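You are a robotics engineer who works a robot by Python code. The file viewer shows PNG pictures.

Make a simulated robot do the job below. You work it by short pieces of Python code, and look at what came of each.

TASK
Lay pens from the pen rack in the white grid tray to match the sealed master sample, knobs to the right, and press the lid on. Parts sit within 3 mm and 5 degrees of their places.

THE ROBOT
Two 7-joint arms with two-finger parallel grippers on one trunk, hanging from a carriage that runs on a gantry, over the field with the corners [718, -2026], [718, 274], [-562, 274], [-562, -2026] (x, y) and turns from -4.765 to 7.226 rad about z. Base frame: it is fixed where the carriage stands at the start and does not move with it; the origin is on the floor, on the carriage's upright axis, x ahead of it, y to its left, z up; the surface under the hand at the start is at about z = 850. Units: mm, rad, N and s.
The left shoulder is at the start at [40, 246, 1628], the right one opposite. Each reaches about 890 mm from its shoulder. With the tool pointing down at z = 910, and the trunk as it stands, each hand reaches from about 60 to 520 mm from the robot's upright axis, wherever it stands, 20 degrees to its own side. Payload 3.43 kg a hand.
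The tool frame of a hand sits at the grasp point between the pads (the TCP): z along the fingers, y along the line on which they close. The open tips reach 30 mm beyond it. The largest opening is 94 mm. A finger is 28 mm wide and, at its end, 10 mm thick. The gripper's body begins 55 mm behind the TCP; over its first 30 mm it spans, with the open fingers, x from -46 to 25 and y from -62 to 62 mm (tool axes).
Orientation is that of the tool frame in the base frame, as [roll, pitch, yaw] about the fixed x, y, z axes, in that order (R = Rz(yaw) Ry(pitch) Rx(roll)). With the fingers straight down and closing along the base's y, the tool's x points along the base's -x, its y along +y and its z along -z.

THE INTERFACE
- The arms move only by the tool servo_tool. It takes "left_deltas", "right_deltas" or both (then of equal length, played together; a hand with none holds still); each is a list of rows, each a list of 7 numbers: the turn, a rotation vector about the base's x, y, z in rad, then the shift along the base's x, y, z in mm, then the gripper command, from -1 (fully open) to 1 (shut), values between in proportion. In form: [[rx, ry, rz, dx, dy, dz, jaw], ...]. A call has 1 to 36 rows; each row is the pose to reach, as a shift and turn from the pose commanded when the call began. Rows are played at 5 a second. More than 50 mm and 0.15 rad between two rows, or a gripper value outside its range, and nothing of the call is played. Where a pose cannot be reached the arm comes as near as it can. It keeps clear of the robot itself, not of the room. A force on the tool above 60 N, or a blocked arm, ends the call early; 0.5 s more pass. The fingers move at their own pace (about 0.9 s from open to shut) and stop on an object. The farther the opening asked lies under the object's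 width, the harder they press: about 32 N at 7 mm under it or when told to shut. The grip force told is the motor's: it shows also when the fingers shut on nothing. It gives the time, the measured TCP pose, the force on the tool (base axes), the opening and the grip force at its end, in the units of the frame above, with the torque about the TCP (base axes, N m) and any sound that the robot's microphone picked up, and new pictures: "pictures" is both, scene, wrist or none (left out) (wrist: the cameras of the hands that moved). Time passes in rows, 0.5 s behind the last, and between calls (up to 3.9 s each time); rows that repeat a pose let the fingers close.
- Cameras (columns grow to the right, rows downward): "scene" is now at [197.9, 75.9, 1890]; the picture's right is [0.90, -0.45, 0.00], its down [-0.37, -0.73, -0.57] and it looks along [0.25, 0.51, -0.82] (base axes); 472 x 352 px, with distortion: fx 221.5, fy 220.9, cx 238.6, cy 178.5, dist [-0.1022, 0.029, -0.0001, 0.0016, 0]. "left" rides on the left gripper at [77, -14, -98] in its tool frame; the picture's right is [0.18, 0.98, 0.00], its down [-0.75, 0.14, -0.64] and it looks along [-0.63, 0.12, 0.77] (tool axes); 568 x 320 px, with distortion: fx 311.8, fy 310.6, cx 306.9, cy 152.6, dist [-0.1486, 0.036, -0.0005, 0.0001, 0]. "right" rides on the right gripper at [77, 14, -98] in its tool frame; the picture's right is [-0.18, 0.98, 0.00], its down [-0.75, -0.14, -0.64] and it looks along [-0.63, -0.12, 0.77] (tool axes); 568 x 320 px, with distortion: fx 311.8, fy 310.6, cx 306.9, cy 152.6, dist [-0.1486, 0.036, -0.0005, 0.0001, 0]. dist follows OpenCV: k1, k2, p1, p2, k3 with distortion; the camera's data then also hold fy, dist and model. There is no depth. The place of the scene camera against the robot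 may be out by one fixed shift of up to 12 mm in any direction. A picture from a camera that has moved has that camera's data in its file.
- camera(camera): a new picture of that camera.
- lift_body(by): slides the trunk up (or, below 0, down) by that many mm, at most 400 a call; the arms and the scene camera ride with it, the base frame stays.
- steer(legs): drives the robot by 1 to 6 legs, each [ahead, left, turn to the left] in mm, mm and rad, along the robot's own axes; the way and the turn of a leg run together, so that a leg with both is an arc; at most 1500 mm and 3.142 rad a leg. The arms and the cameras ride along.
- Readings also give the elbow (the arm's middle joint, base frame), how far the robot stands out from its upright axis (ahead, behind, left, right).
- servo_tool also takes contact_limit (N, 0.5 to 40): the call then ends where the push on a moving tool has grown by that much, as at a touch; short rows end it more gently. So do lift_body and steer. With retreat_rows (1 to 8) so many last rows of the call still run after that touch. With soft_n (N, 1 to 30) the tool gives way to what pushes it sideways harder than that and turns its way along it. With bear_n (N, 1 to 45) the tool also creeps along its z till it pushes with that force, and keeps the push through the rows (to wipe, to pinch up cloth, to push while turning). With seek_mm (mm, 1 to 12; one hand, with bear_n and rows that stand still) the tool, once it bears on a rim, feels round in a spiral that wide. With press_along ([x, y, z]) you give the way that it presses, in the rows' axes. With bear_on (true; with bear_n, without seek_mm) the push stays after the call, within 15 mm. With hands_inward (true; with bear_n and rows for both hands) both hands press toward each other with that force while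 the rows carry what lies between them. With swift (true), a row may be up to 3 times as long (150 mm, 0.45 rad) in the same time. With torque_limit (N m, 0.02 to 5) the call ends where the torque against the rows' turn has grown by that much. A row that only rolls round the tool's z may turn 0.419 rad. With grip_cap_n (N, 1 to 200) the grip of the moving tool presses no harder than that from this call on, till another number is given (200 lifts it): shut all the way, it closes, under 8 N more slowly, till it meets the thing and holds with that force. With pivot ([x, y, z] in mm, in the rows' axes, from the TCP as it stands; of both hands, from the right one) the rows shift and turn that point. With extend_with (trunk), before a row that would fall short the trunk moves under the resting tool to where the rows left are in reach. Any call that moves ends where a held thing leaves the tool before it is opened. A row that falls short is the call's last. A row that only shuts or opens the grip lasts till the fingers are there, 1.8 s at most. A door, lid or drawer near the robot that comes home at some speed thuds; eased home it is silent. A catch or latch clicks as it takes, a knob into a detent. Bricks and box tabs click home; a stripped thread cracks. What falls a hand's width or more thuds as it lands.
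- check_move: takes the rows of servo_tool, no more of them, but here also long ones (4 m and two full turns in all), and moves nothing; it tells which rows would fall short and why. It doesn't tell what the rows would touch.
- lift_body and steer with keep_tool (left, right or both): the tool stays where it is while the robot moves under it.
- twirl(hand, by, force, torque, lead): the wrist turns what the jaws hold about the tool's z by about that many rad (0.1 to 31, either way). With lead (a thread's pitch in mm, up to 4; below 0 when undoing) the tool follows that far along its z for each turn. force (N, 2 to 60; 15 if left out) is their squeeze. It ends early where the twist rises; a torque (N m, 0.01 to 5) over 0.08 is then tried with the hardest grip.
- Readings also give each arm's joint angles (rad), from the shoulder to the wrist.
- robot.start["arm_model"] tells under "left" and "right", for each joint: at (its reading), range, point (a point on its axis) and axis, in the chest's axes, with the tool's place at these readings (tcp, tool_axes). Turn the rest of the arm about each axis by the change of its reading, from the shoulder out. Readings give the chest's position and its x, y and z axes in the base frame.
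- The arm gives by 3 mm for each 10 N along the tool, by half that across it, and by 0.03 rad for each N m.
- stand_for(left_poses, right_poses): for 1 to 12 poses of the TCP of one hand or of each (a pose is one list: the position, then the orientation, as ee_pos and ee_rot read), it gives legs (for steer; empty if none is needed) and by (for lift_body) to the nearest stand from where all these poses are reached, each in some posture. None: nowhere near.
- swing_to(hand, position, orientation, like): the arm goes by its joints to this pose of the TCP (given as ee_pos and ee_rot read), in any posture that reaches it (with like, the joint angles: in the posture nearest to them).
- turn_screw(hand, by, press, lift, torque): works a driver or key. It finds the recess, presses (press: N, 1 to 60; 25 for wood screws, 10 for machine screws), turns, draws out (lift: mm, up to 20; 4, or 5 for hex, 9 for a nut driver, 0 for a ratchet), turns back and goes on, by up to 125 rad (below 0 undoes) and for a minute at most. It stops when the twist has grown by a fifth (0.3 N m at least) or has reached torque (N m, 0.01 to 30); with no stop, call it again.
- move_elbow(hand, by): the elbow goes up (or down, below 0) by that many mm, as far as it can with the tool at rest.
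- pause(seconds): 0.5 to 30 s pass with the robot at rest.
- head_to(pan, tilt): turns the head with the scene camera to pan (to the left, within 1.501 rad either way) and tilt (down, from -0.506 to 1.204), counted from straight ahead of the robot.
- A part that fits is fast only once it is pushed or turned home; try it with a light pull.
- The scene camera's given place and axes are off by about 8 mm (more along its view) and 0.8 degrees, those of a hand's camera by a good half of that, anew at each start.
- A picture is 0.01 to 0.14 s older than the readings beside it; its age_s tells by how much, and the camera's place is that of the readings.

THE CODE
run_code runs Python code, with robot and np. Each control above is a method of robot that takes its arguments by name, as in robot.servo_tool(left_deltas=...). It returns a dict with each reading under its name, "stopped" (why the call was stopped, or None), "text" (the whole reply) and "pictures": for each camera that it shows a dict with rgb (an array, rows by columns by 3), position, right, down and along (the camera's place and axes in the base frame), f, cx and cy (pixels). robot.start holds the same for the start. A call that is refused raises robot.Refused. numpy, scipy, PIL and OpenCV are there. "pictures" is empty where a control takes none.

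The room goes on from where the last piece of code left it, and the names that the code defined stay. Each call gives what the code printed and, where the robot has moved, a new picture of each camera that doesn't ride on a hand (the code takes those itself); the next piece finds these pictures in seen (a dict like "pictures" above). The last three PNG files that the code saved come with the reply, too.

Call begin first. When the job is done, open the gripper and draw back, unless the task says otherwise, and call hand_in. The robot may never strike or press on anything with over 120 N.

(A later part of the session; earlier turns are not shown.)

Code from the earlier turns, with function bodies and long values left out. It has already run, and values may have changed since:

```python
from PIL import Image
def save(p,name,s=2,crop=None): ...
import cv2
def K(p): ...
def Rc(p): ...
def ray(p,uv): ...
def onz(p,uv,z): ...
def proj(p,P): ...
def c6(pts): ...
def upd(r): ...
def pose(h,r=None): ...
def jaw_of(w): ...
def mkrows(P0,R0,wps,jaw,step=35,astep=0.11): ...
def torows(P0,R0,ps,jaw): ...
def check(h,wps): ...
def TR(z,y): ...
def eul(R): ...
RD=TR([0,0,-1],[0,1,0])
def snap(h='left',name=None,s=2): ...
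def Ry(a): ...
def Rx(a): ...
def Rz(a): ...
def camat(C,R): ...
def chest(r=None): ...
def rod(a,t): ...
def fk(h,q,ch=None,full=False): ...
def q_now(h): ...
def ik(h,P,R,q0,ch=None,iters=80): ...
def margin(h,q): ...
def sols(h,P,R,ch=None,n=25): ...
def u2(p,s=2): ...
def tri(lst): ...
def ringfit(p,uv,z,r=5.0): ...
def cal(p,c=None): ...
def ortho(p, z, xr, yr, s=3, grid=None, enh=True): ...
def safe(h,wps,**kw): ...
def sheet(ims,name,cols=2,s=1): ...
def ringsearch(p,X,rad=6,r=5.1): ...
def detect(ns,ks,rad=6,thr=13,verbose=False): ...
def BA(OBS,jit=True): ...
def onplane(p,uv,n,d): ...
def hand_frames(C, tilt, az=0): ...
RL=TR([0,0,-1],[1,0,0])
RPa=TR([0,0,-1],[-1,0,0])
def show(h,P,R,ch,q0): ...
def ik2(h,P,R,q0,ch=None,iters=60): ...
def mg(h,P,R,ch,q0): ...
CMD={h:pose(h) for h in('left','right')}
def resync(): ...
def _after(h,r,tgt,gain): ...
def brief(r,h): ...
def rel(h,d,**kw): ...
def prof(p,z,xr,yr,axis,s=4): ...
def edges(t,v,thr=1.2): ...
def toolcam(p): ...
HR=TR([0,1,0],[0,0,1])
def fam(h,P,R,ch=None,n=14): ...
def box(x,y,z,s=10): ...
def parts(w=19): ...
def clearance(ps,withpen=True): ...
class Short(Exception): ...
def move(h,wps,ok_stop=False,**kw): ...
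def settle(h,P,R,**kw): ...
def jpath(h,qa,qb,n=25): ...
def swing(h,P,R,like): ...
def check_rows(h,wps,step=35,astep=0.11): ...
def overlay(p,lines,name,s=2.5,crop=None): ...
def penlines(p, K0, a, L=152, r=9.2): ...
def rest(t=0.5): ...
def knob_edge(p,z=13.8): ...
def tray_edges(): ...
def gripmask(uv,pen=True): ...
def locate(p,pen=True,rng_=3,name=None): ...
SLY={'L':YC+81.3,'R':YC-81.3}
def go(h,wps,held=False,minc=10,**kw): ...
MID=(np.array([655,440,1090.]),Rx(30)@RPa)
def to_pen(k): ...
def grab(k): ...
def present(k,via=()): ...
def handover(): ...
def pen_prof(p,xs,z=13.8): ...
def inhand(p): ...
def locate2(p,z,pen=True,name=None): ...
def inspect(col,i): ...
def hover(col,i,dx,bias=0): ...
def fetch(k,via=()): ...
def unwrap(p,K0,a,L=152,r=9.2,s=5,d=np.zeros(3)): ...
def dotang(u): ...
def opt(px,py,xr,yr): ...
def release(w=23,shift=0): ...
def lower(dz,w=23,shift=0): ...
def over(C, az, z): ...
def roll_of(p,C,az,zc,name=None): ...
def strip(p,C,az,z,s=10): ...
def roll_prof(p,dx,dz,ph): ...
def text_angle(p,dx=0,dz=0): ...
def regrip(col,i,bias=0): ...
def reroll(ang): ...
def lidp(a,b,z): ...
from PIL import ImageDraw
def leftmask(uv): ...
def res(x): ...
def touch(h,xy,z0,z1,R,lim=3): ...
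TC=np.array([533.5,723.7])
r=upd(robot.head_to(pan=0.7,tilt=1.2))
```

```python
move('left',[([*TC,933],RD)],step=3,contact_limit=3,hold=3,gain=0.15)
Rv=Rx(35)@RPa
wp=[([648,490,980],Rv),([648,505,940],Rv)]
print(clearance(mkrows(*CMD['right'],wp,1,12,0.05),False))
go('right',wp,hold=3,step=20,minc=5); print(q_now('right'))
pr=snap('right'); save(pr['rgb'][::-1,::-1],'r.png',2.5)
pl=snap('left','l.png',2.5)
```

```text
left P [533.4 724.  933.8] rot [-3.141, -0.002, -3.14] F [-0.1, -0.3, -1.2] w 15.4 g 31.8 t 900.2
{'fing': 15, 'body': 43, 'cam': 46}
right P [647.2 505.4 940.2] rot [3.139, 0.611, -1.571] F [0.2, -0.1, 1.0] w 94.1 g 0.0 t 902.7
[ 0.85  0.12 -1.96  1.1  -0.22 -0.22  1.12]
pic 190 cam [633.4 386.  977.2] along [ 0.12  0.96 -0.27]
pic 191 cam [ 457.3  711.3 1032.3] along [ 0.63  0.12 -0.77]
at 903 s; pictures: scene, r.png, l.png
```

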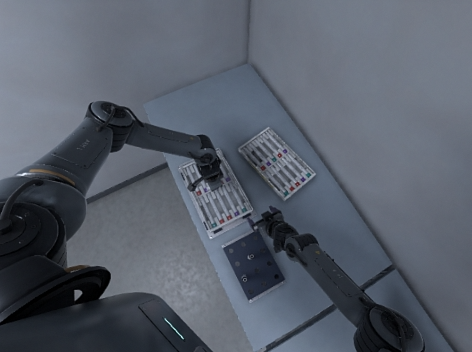

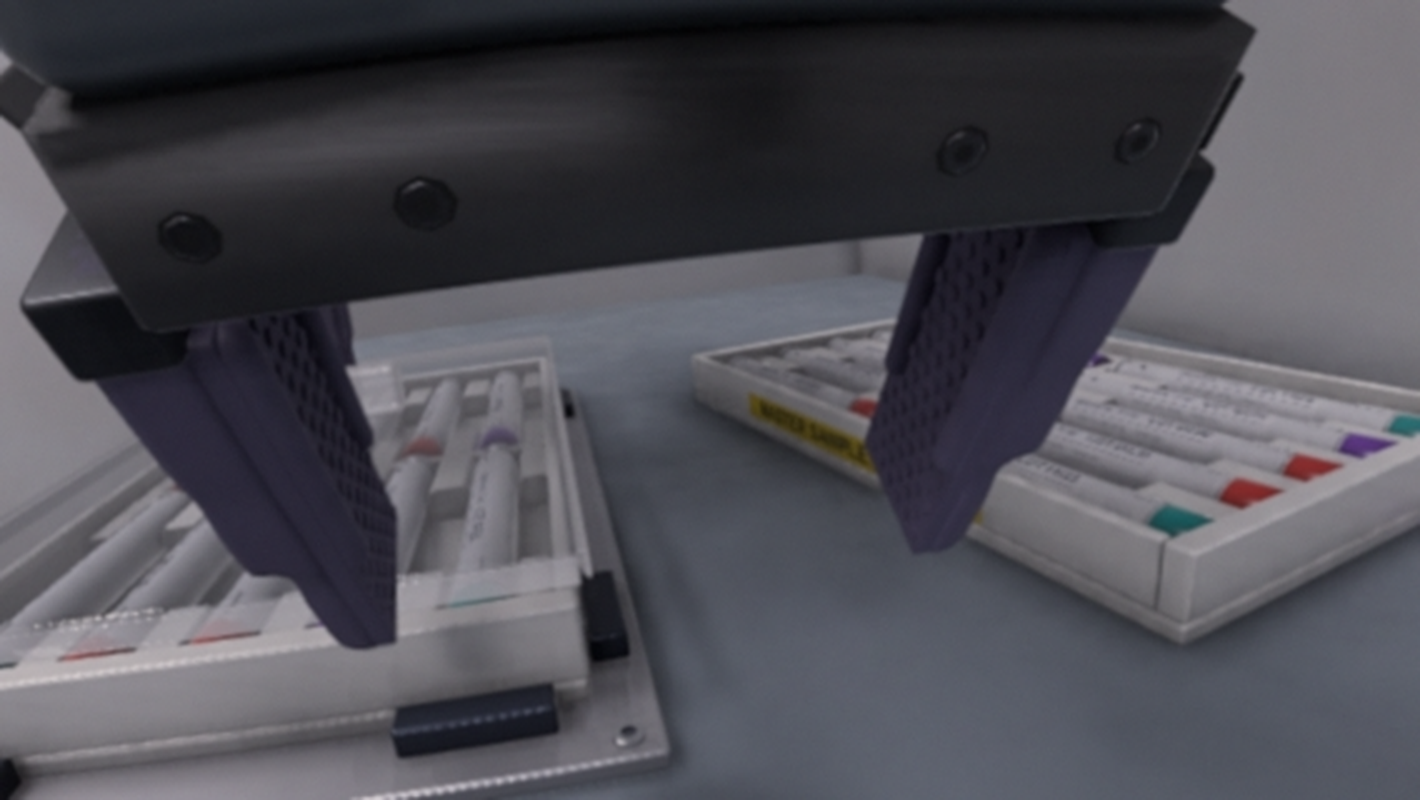

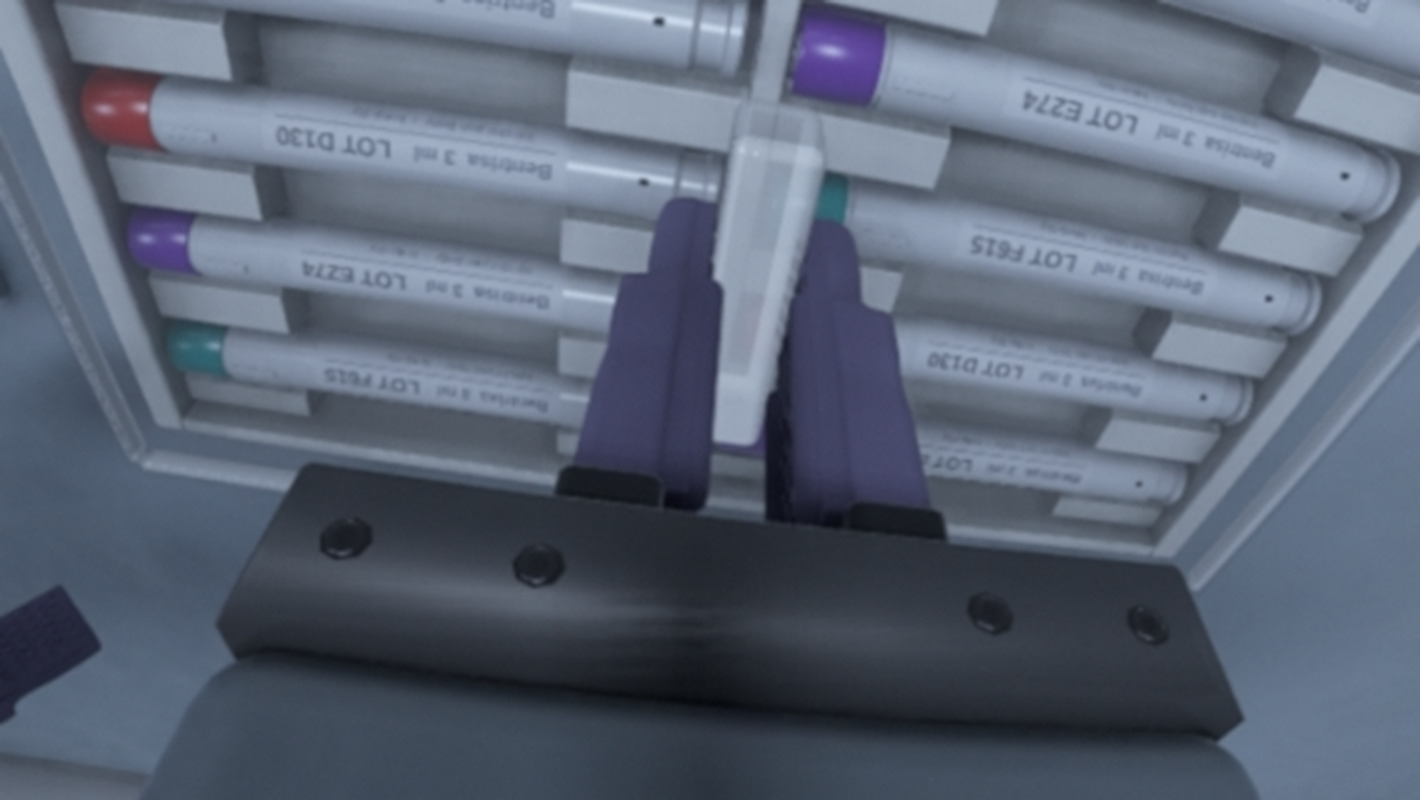

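```python
def zoom(p,box,name,s=10,flip=False,lines=()):
    a=p['rgb'].astype(float); x0,y0,x1,y1=box; c=a[y0:y1,x0:x1]; lo,hi=np.percentile(c,[1,99.7])
    im=Image.fromarray(np.clip((c-lo)/(hi-lo)*255,0,255).astype('uint8')).resize(((x1-x0)*s,(y1-y0)*s),Image.BICUBIC)
    D=ImageDraw.Draw(im)
    for L,col in lines:
        for u in (proj(cal(p),L)-[x0,y0]+.5)*s-.5: D.ellipse([u[0]-1,u[1]-1,u[0]+1,u[1]+1],fill=col)
    if flip: im=im.rotate(180)
    if name: im.save(name)
    return np.asarray(im)
def rect(c,W,L,z,n=120):
    t=np.linspace(-1,1,n)[:,None]; return np.r_[np.c_[t*W,0*t-L],np.c_[t*W,0*t+L],np.c_[0*t-W,t*L],np.c_[0*t+W,t*L]]@np.eye(2,3)+[c[0],c[1],z]
zoom(pr,(300,20,420,200),'z.png',7,True)
A=zoom(pl,(0,110,130,210),None,6); B=zoom(pl,(438,150,568,250),None,6); save(np.concatenate([A,B],1),'z2.png',1)
```

```text
at 903 s; pictures: z.png, z2.png
```

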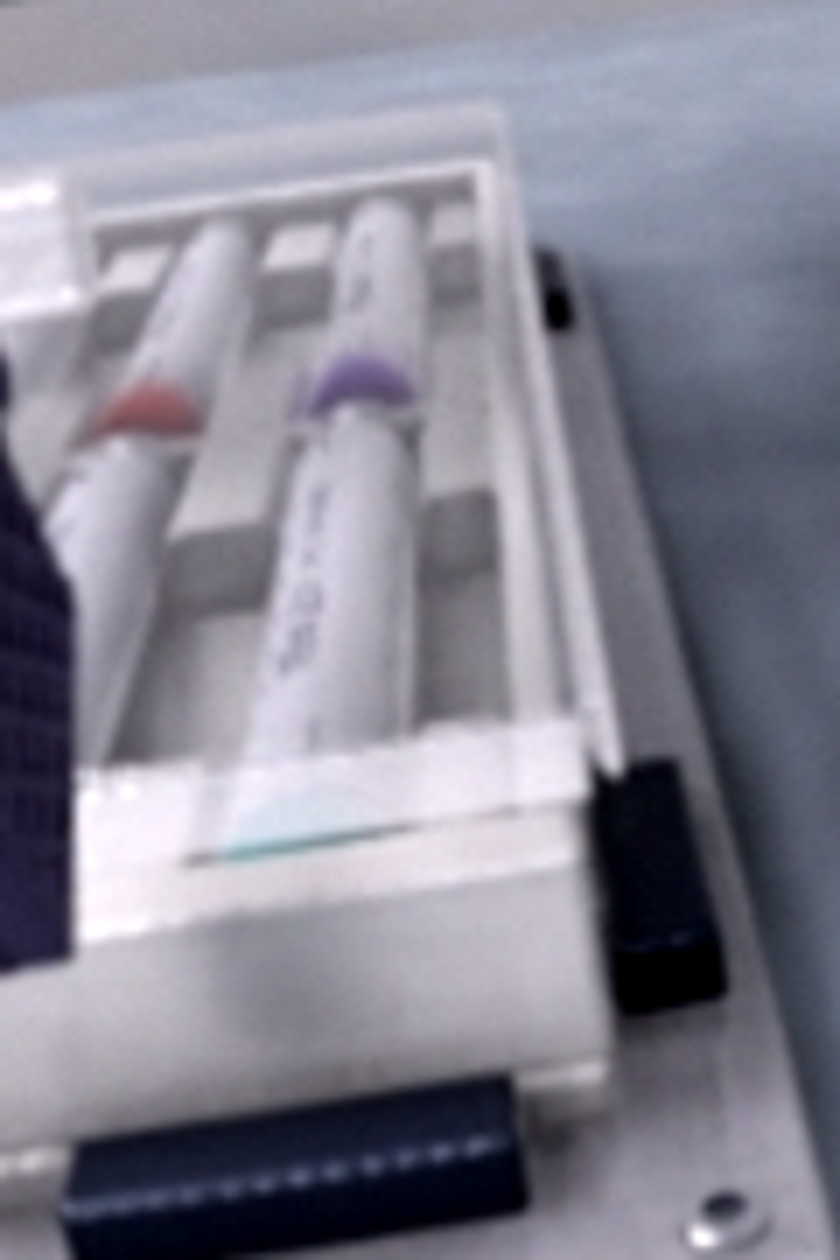

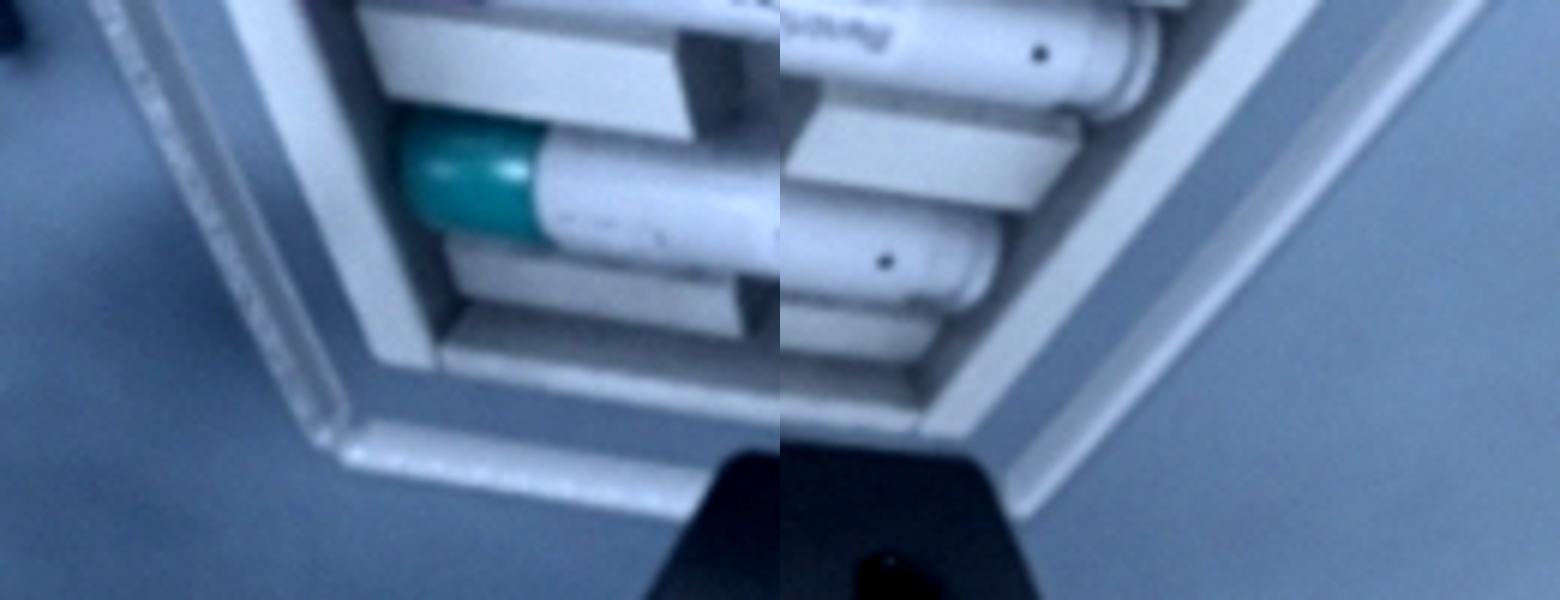

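```python
def gaps(p,zt):
    cp=cal(p); print('cam',cp['position'])
    zb=zt-42.2
    for nm,xr,yr,ax in(('-y a',(560,570),(535,575),'y'),('-y b',(605,615),(535,575),'y'),('+y a',(560,570),(872,915),'y'),('+y b',(605,615),(872,915),'y'),('+x',(615,660),(575,600),'x')):
        print(nm,'rim',edges(*prof(p,884.8,xr,yr,ax),thr=0.9)); print('     skirt',edges(*prof(p,zb,xr,yr,ax),thr=0.9))
gaps(pl,933.4)
```

```text
cam [ 448.66  714.95 1040.95]
-y a rim [(574.2, -1.0), (572.0, -2.2), (567.0, 6.4), (557.5, -5.8), (548.0, -2.3), (543.8, 2.8), (540.0, -3.7), (536.5, -5.5)]
     skirt [(573.0, 6.8), (564.0, -5.8), (554.8, -2.3), (550.8, 2.9), (547.2, -3.9), (542.0, -5.7)]
-y b rim [(573.5, -2.9), (566.5, 5.3), (557.2, -5.4), (549.8, 2.9), (547.8, -1.7), (544.0, 2.1), (540.0, -3.4)]
     skirt [(572.5, 5.2), (563.5, -6.0), (556.5, 3.3), (554.5, -1.9), (551.0, 2.1), (547.2, -3.7)]
+y a rim [(913.2, 3.9), (909.5, -2.4), (902.5, -1.2), (890.8, 4.9), (881.5, -5.2), (876.2, 4.3), (873.8, -1.8)]
     skirt [(907.8, -1.1), (905.0, 4.1), (901.5, -2.3), (895.0, -1.2), (883.5, 4.7), (874.5, -5.4)]
+y b rim [(912.8, 3.9), (909.0, -2.4), (902.5, -1.5), (890.8, 3.7), (881.2, -4.1), (873.5, 1.4)]
     skirt [(904.8, 3.9), (901.0, -2.3), (894.8, -1.5), (883.5, 3.7), (874.5, -4.2)]
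+x rim [(654.8, 3.4), (644.0, -2.4), (632.5, 3.3), (627.5, -3.6), (617.5, 3.3)]
     skirt [(646.2, 4.4), (642.0, -1.1), (636.2, -2.5), (624.8, 3.3), (620.2, -3.7), (616.0, -0.9)]
at 903 s; pictures: none, as the robot has not moved
```

```python
def section(p,y,xr,zr,s=12):
    cp=cal(p); xs=np.arange(xr[0],xr[1],1/s); zs=np.arange(zr[1],zr[0],-1/s); X,Z=np.meshgrid(xs,zs)
    uv=proj(cp,np.c_[X.ravel(),np.full(X.size,y),Z.ravel()]).reshape(*X.shape,2).astype('float32')
    c=cv2.remap(np.ascontiguousarray(p['rgb']),uv[...,0],uv[...,1],cv2.INTER_CUBIC).astype(float)
    lo,hi=np.percentile(c,[15,99.9]); im=Image.fromarray(np.clip((c-lo)/(hi-lo)*255,0,255).astype('uint8')); D=ImageDraw.Draw(im)
    for x in range(int(xr[0]),int(xr[1]),5):
        D.text(((x-xr[0])*s,0),str(x),fill=(255,255,0))
        for z in range(int(zr[0]),int(zr[1]),5):
            a,b=(x-xr[0])*s,(zr[1]-z)*s; D.line([a-2,b,a+2,b],fill=(255,0,0)); D.line([a,b-2,a,b+2],fill=(255,0,0)); D.text((0,b-10),str(z),fill=(255,255,0))
    return np.asarray(im)
save(np.concatenate([section(pr,556.5,(605,650),(855,915)),section(pr,891,(605,650),(855,915))],1),'z.png',1)
```

```text
at 903 s; pictures: z.png
```

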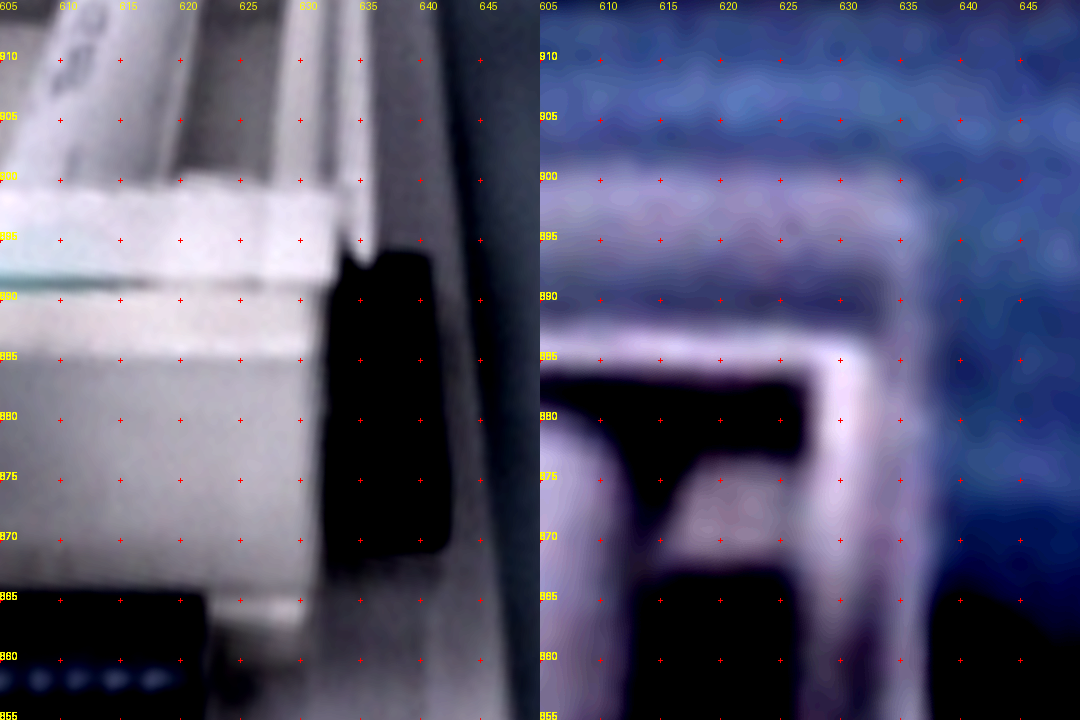

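```python
rel('left',[-0.2,-0.6,0],gain=0,quiet=True)
c0=CMD['left']
r=rel('left',[0,0,-16],step=1,contact_limit=3,ok_stop=True,gain=0,hold=3); print(r['left_ft_torque'])
pr=snap('right'); pl=snap('left','l.png',2.5)
save(np.concatenate([section(pr,556.5,(605,650),(855,915)),section(pr,891,(605,650),(855,915))],1),'z.png',1)
```

```text
left P [533.9 723.9 924.4] rot [-3.14, -0.003, 3.14] F [-0.6, -1.7, -1.2] w 15.4 g 31.8 t 906.3
    ["stopped in row 12 (left hand): the force on the tool changed by as much as was asked; the commanded pose now lies on the row's line, as far along as the tool got"]
[-0.04, 0.0, 0.0]
pic 192 cam [633.4 385.8 977.3] along [ 0.12  0.96 -0.27]
pic 193 cam [ 457.3  708.8 1021.7] along [ 0.63  0.12 -0.77]
at 906 s; pictures: scene, l.png, z.png
```

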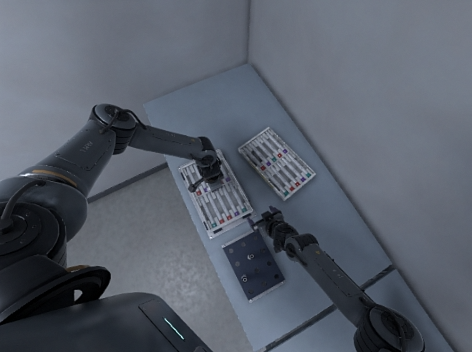

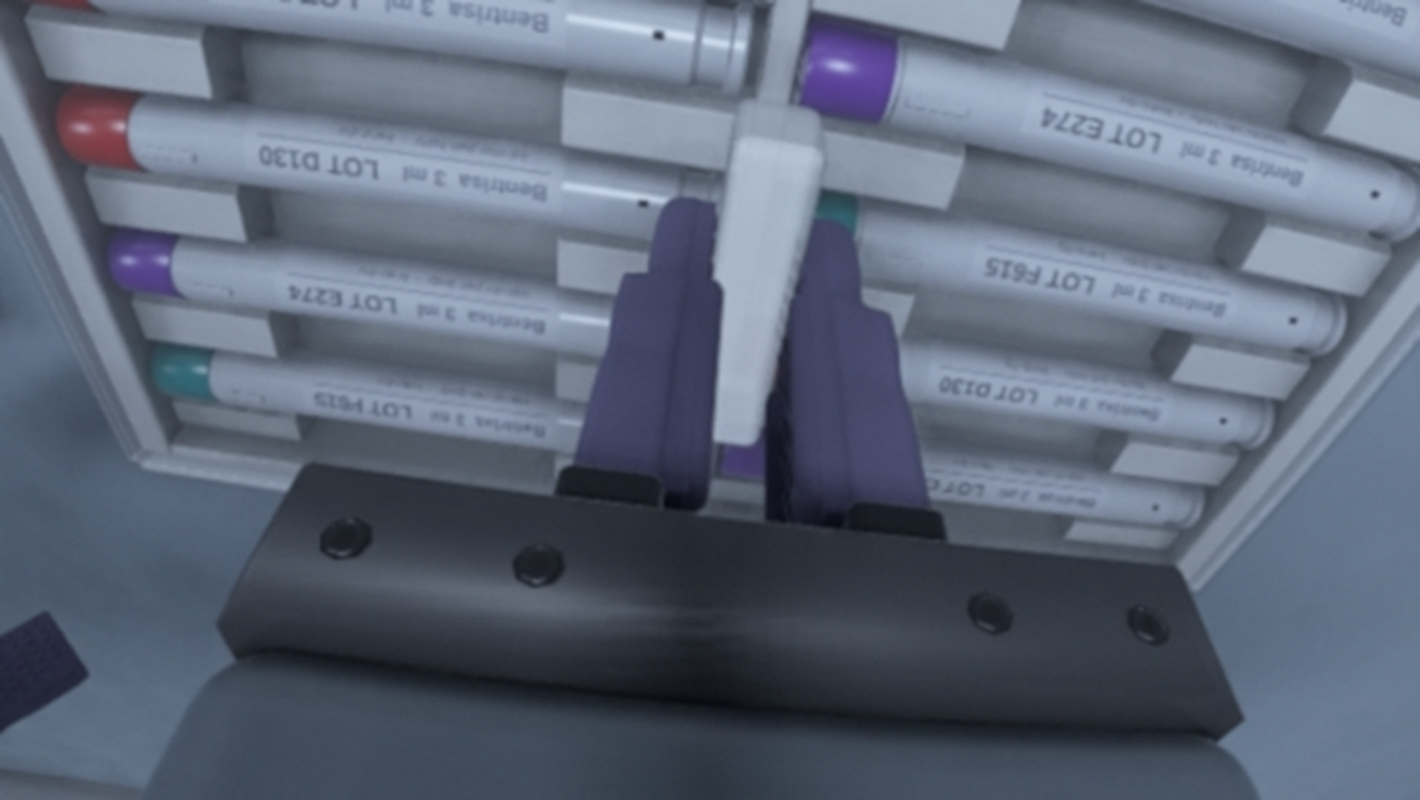

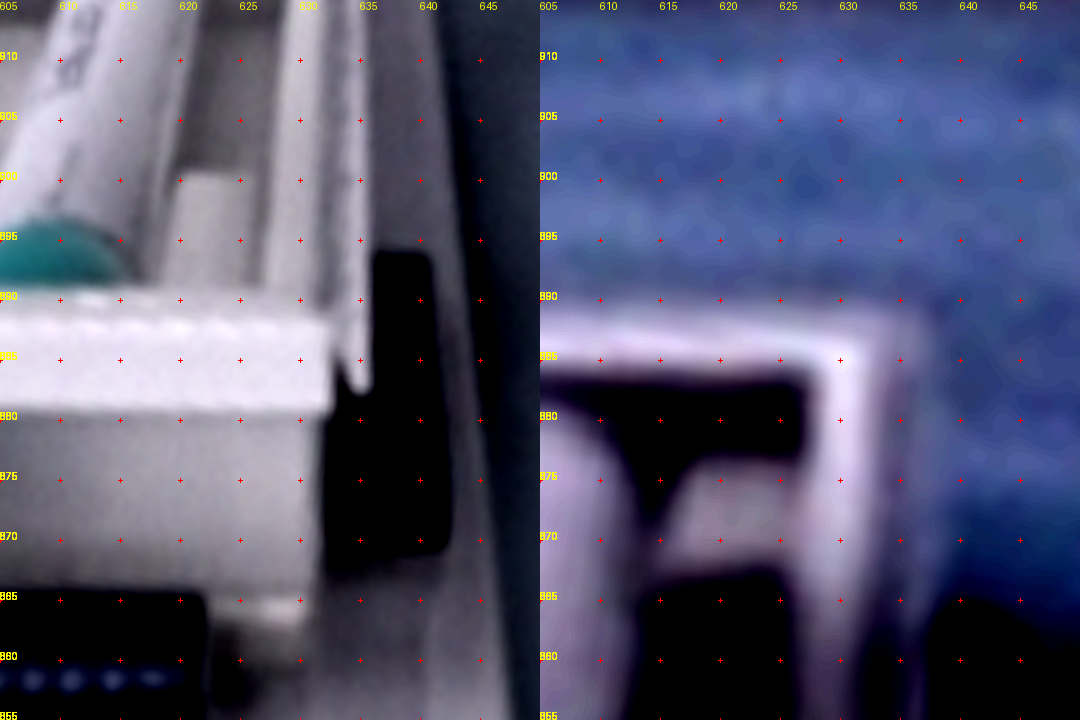

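```python
hist=[]
for i in range(9):
    r=rel('left',[0,0,-1],gain=0,hold=2); print('    T',r['left_ft_torque'])
    hist.append(r['left_ft_force'][2])
    if 'click' in r['text'] or hist[-1]>24: break
pr=snap('right'); pl=snap('left','l.png',2.5)
save(np.concatenate([section(pr,556.5,(605,650),(855,915)),section(pr,891,(605,650),(855,915))],1),'z.png',1)
```

```text
left P [533.8 723.9 923.9] rot [-3.14, -0.005, 3.141] F [0.1, 0.3, -2.4] w 15.4 g 32.3 t 906.9
    T [0.01, 0.0, 0.02]
left P [533.8 724.1 922.1] rot [-3.14, -0.003, 3.14] F [-1.0, 0.1, -2.4] w 15.4 g 31.5 t 907.6
    T [0.0, -0.04, -0.03]
left P [534.5 723.5 920.7] rot [-3.141, 0.003, -3.14] F [1.0, -0.5, -1.5] w 15.4 g 32.2 t 908.3
    ['heard: snap']
    T [0.07, -0.15, -0.1]
left P [534.5 723.7 920.7] rot [-3.139, 0.003, -3.14] F [1.5, -1.3, 0.2] w 15.4 g 31.9 t 909.0
    T [0.03, -0.62, -0.12]
left P [534.5 723.8 920.7] rot [-3.139, 0.002, -3.14] F [-0.4, -1.5, 2.6] w 15.4 g 32.2 t 909.7
    T [0.04, 0.48, 0.1]
left P [534.6 723.8 920.7] rot [-3.141, -0.001, -3.141] F [1.1, -2.1, 5.1] w 15.4 g 31.9 t 910.4
    T [0.01, 0.74, 0.05]
left P [534.6 723.8 920.6] rot [-3.141, -0.001, -3.141] F [-0.1, -2.3, 8.9] w 15.4 g 32.2 t 911.1
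    T [0.02, 0.71, 0.08]
left P [534.6 723.8 920.6] rot [-3.141, -0.003, -3.141] F [-2.0, -2.5, 11.8] w 15.4 g 31.7 t 911.8
    T [-0.01, 0.71, 0.06]
left P [534.7 723.9 920.6] rot [-3.136, -0.003, -3.14] F [-2.0, -2.0, 14.1] w 15.4 g 31.8 t 912.5
    T [0.01, 0.67, 0.05]
pic 194 cam [633.7 388.3 975.9] along [ 0.12  0.96 -0.27]
pic 195 cam [ 457.2  709.7 1019.1] along [ 0.63  0.12 -0.77]
at 913 s; pictures: scene, l.png, z.png
```

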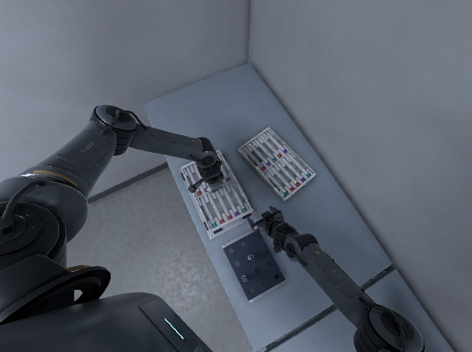

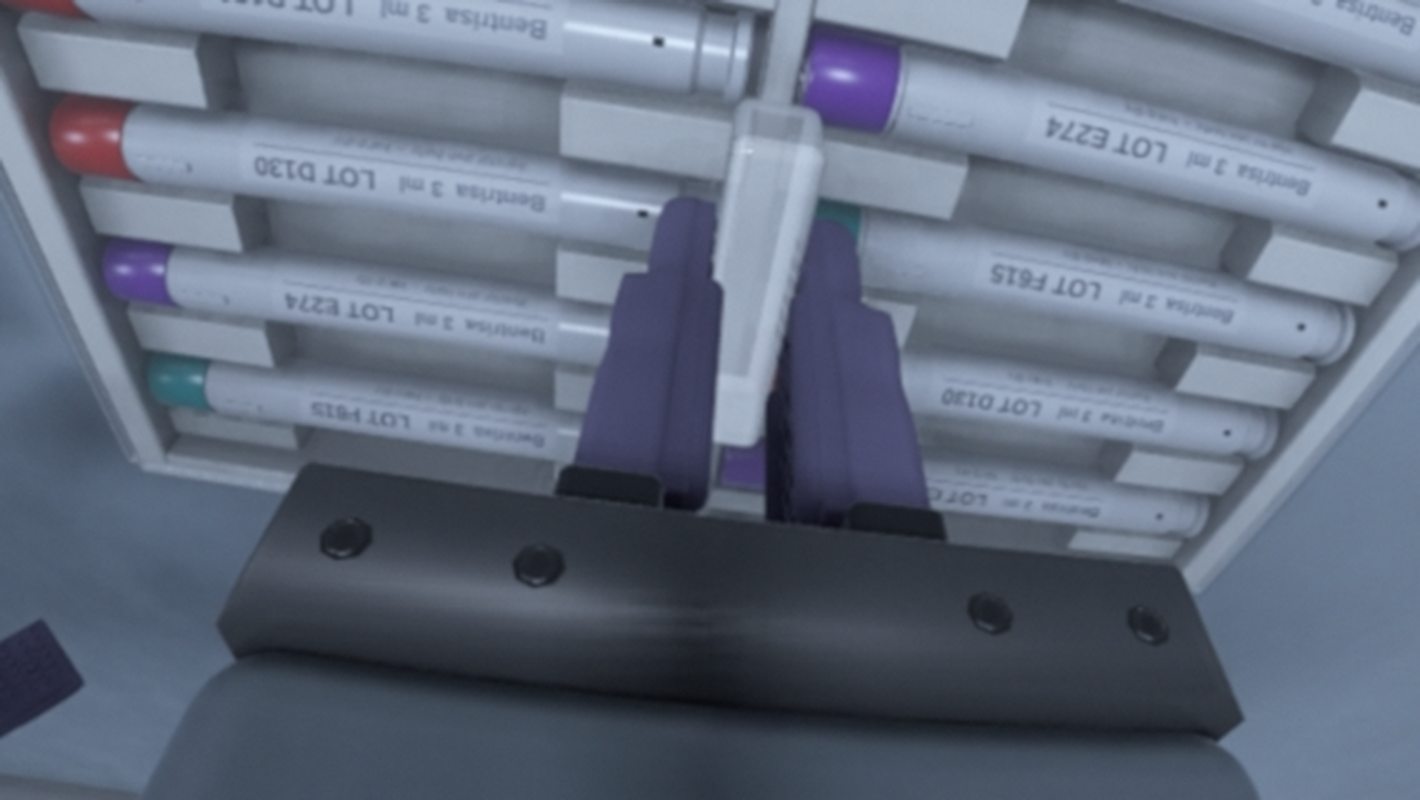

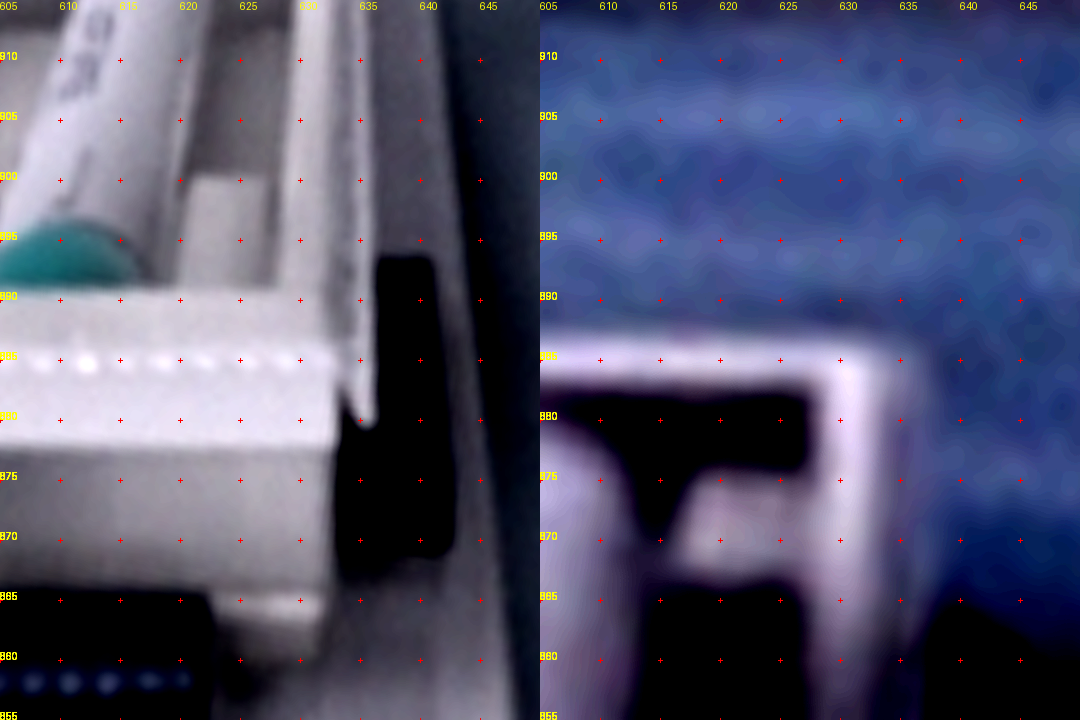

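```python
for i in range(4):
    r=rel('left',[0,0,-1],gain=0,hold=2)
    if r['left_ft_force'][2]>22: break
r=rest(1.0); brief(r,'left')
n=0
while r['left_ft_force'][2]>1 and n<10:
    r=rel('left',[0,0,1.5],gain=0,hold=2,quiet=True); n+=1
brief(r,'left')
for i in range(5):
    r=rel('left',[0,0,0.6],gain=0,hold=4); print('    T',r['left_ft_torque'])
    if r['left_ft_force'][2]<-4.3: break
pr=snap('right')
save(np.concatenate([section(pr,556.5,(605,650),(855,915)),section(pr,891,(605,650),(855,915))],1),'z.png',1)
```

```text
left P [534.7 723.9 920.5] rot [-3.138, -0.003, -3.14] F [-3.8, -2.3, 17.8] w 15.4 g 31.8 t 914.1
left P [534.7 724.  920.4] rot [-3.136, -0.003, -3.14] F [-3.8, -3.9, 20.0] w 15.4 g 31.5 t 914.8
left P [534.7 724.  920.4] rot [-3.136, -0.003, -3.14] F [-4.5, -3.5, 24.0] w 15.4 g 32.4 t 915.5
left P [534.2 724.9 920.4] rot [-3.136, -0.005, -3.14] F [-5.9, -3.7, 23.5] w 15.4 g 31.9 t 916.6
left P [532.5 724.  919.8] rot [-3.138, -0.003, -3.142] F [-0.6, 0.7, -5.5] w 15.4 g 31.9 t 920.8
left P [532.7 724.1 919.8] rot [-3.138, -0.003, -3.14] F [-1.3, 0.5, -1.7] w 15.4 g 32.1 t 921.9
    T [0.22, -0.35, 0.02]
left P [532.7 724.  920.1] rot [-3.138, -0.001, -3.14] F [1.1, 0.0, -5.5] w 15.4 g 31.4 t 923.0
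    T [-0.01, 0.03, 0.0]
pic 196 cam [633.5 386.3 975.6] along [ 0.12  0.96 -0.27]
at 923 s; pictures: scene, z.png
```

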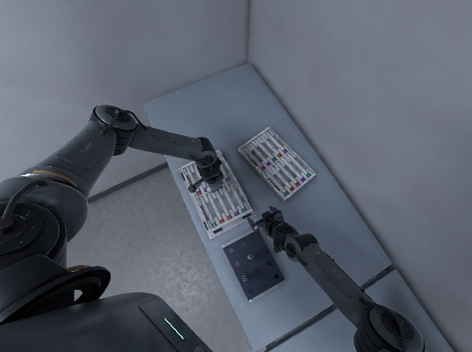

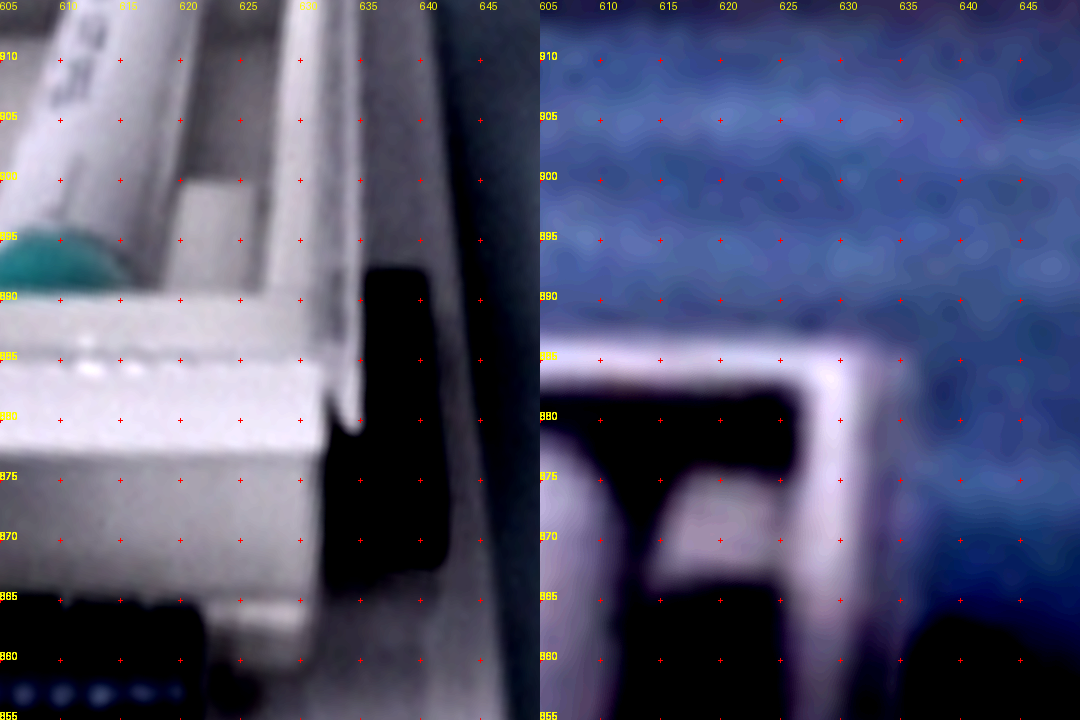

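```python
r=rel('left',[0,0,-2],gain=0,hold=2)
r=rel('left',[0,0,0],jaw=jaw_of(45),hold=4,gain=0)
r=rel('left',[0,0,50],step=10,gain=0.5)
pr=snap('right'); save(pr['rgb'][::-1,::-1],'r.png',2.5)
save(np.concatenate([section(pr,556.5,(605,650),(855,915)),section(pr,891,(605,650),(855,915))],1),'z.png',1)
go('left',[([450,724,1100],RD)],jaw=-1,hold=3,gain=0.4); pl=snap('left'); save(pl['rgb'][::-1,::-1],'l.png',2.5)
```

```text
left P [532.7 724.  919.7] rot [-3.138, -0.001, -3.142] F [-0.6, 0.5, -1.9] w 15.4 g 32.1 t 923.7
left P [532.6 724.  919.7] rot [-3.138, -0.001, -3.142] F [-0.2, 0.0, 1.2] w 45.5 g 0.2 t 925.5
left P [533.6 723.9 968.7] rot [-3.138, -0.001, -3.142] F [0.8, 0.1, -0.5] w 45.5 g 0.0 t 927.1
pic 197 cam [633.6 386.7 975.6] along [ 0.12  0.96 -0.27]
left P [ 449.9  724.7 1101.4] rot [3.135, 0.003, 3.139] F [-0.3, 0.4, 0.8] w 93.9 g 0.0 t 928.7
pic 198 cam [ 373.2  711.1 1199.4] along [ 0.63  0.12 -0.76]
at 929 s; pictures: scene, r.png, z.png, l.png
```

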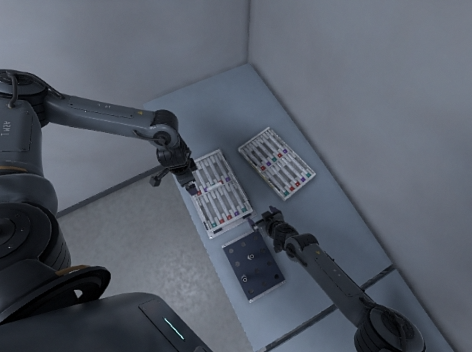

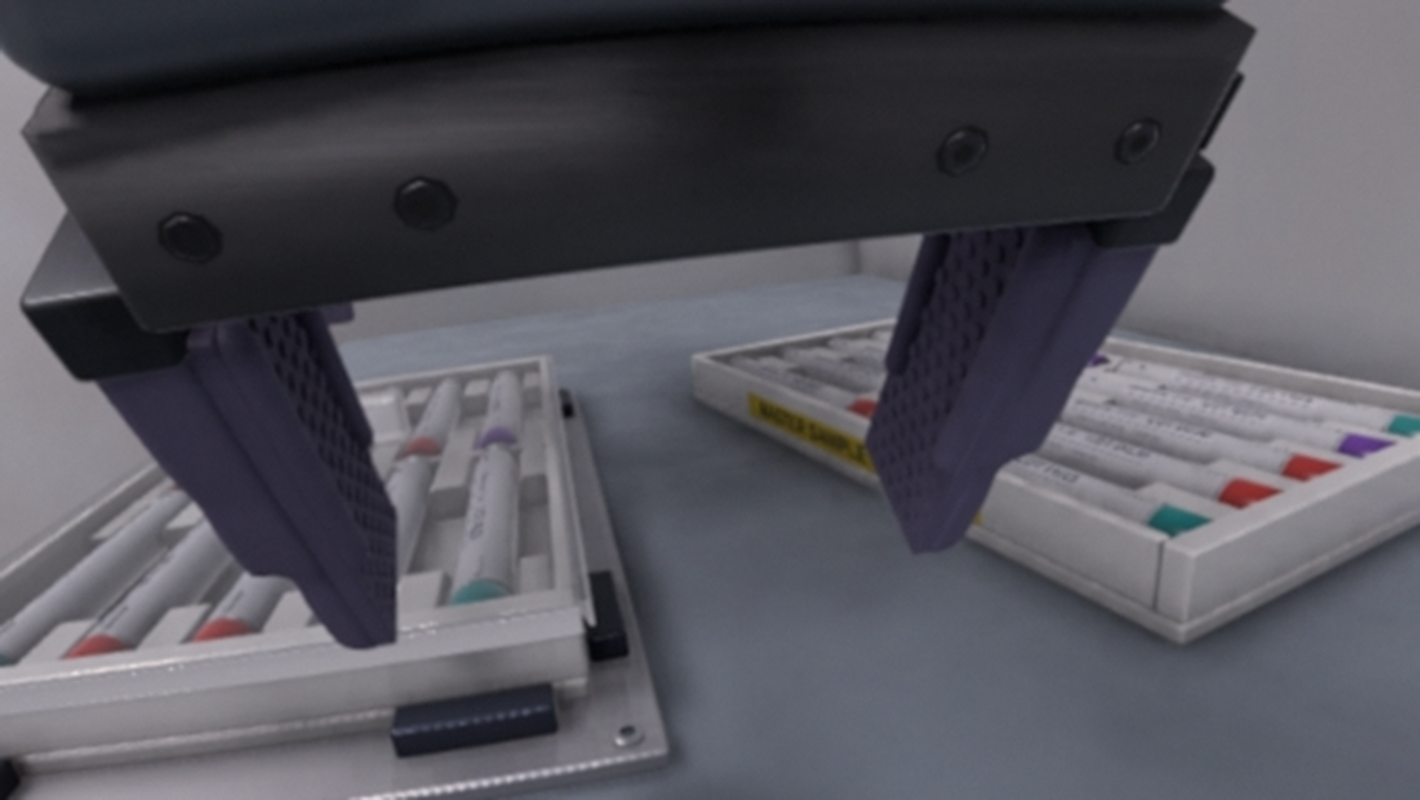

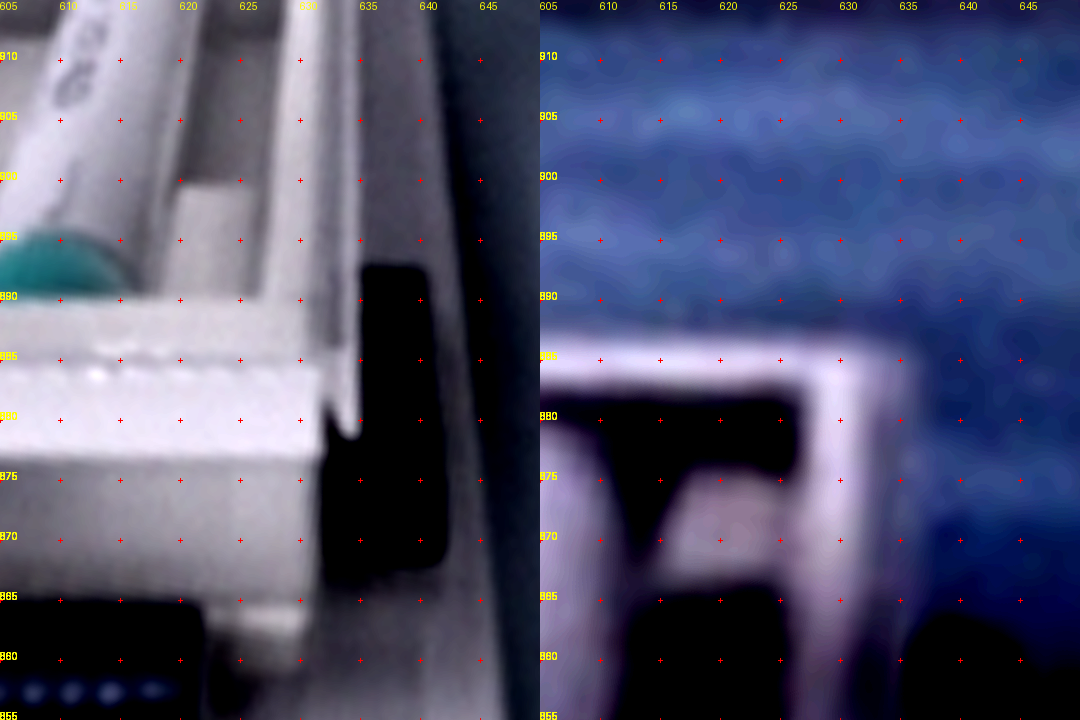

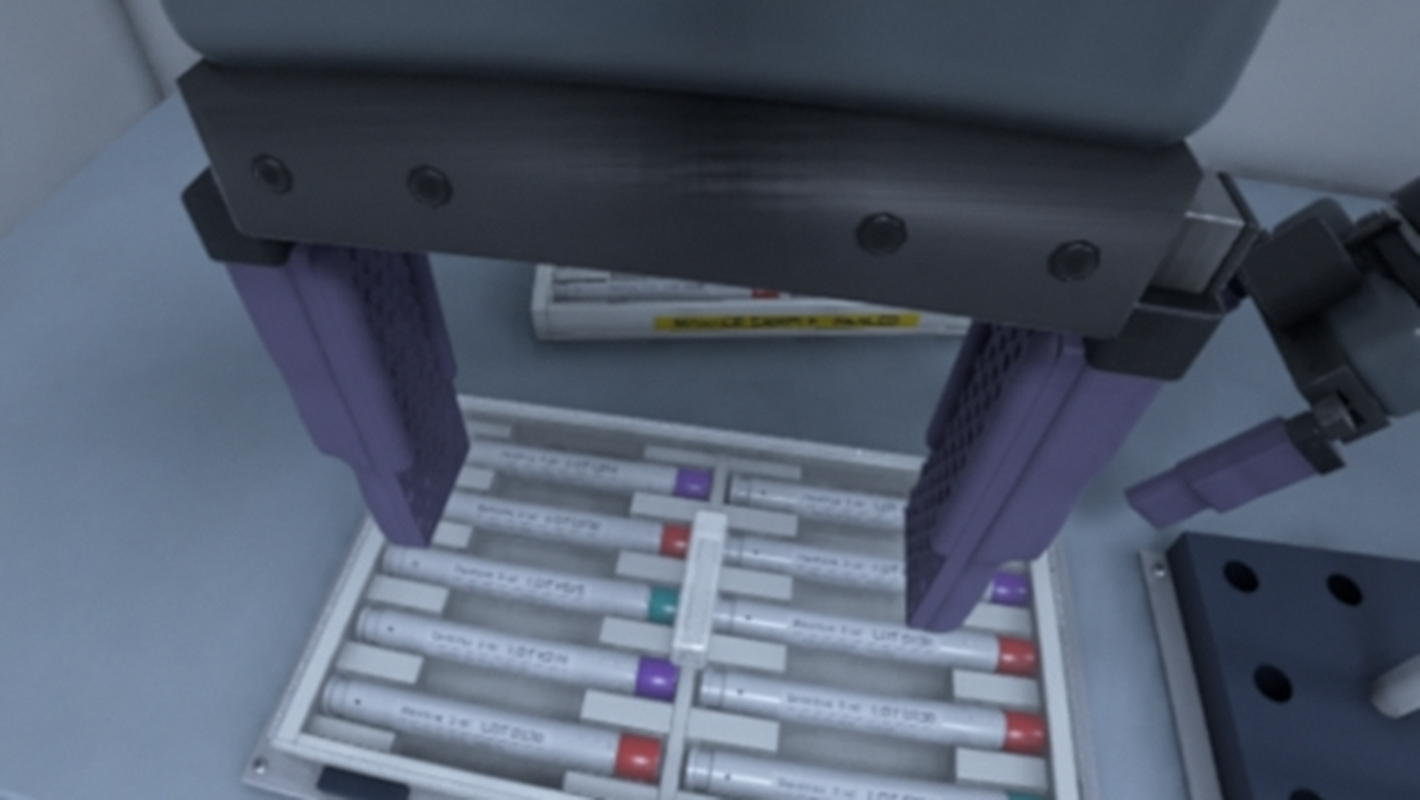

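```python
go('right',[([655,470,1000],Rv),([670,420,1130],Rx(30)@RPa)],minc=5,step=25)
ims=[]
for col in('L','R'):
    go('left',[([543,SLY[col]+75,1050],RL)],hold=3,quiet=True,gain=0.3); p=snap('left')
    ims.append(np.asarray(ortho(cal(p),876.7,(420,650),(SLY[col]-100,SLY[col]+100),3.5,None)))
save(np.concatenate(ims,1),'o.png',1)
R=Ry(-25)@RD
go('left',[([430,724,1040],RD),([390,724,975],R)],hold=3); p=snap('left'); save(p['rgb'][::-1,::-1],'l.png',2.5)
```

```text
right P [ 669.5  420.  1130.4] rot [-3.139, 0.523, -1.572] F [-0.2, -0.6, -0.3] w 94.1 g 0.1 t 931.0
pic 199 cam [ 530.5  955.7 1149. ] along [ 0.12 -0.63 -0.77]
pic 200 cam [ 529.7  792.4 1149.1] along [ 0.12 -0.63 -0.77]
left P [389.7 723.  975.1] rot [3.138, 0.435, 3.141] F [1.0, 0.9, 0.8] w 93.9 g 0.1 t 941.1
pic 201 cam [ 279.1  707.6 1031.8] along [ 0.89  0.12 -0.43]
at 941 s; pictures: scene, o.png, l.png
```

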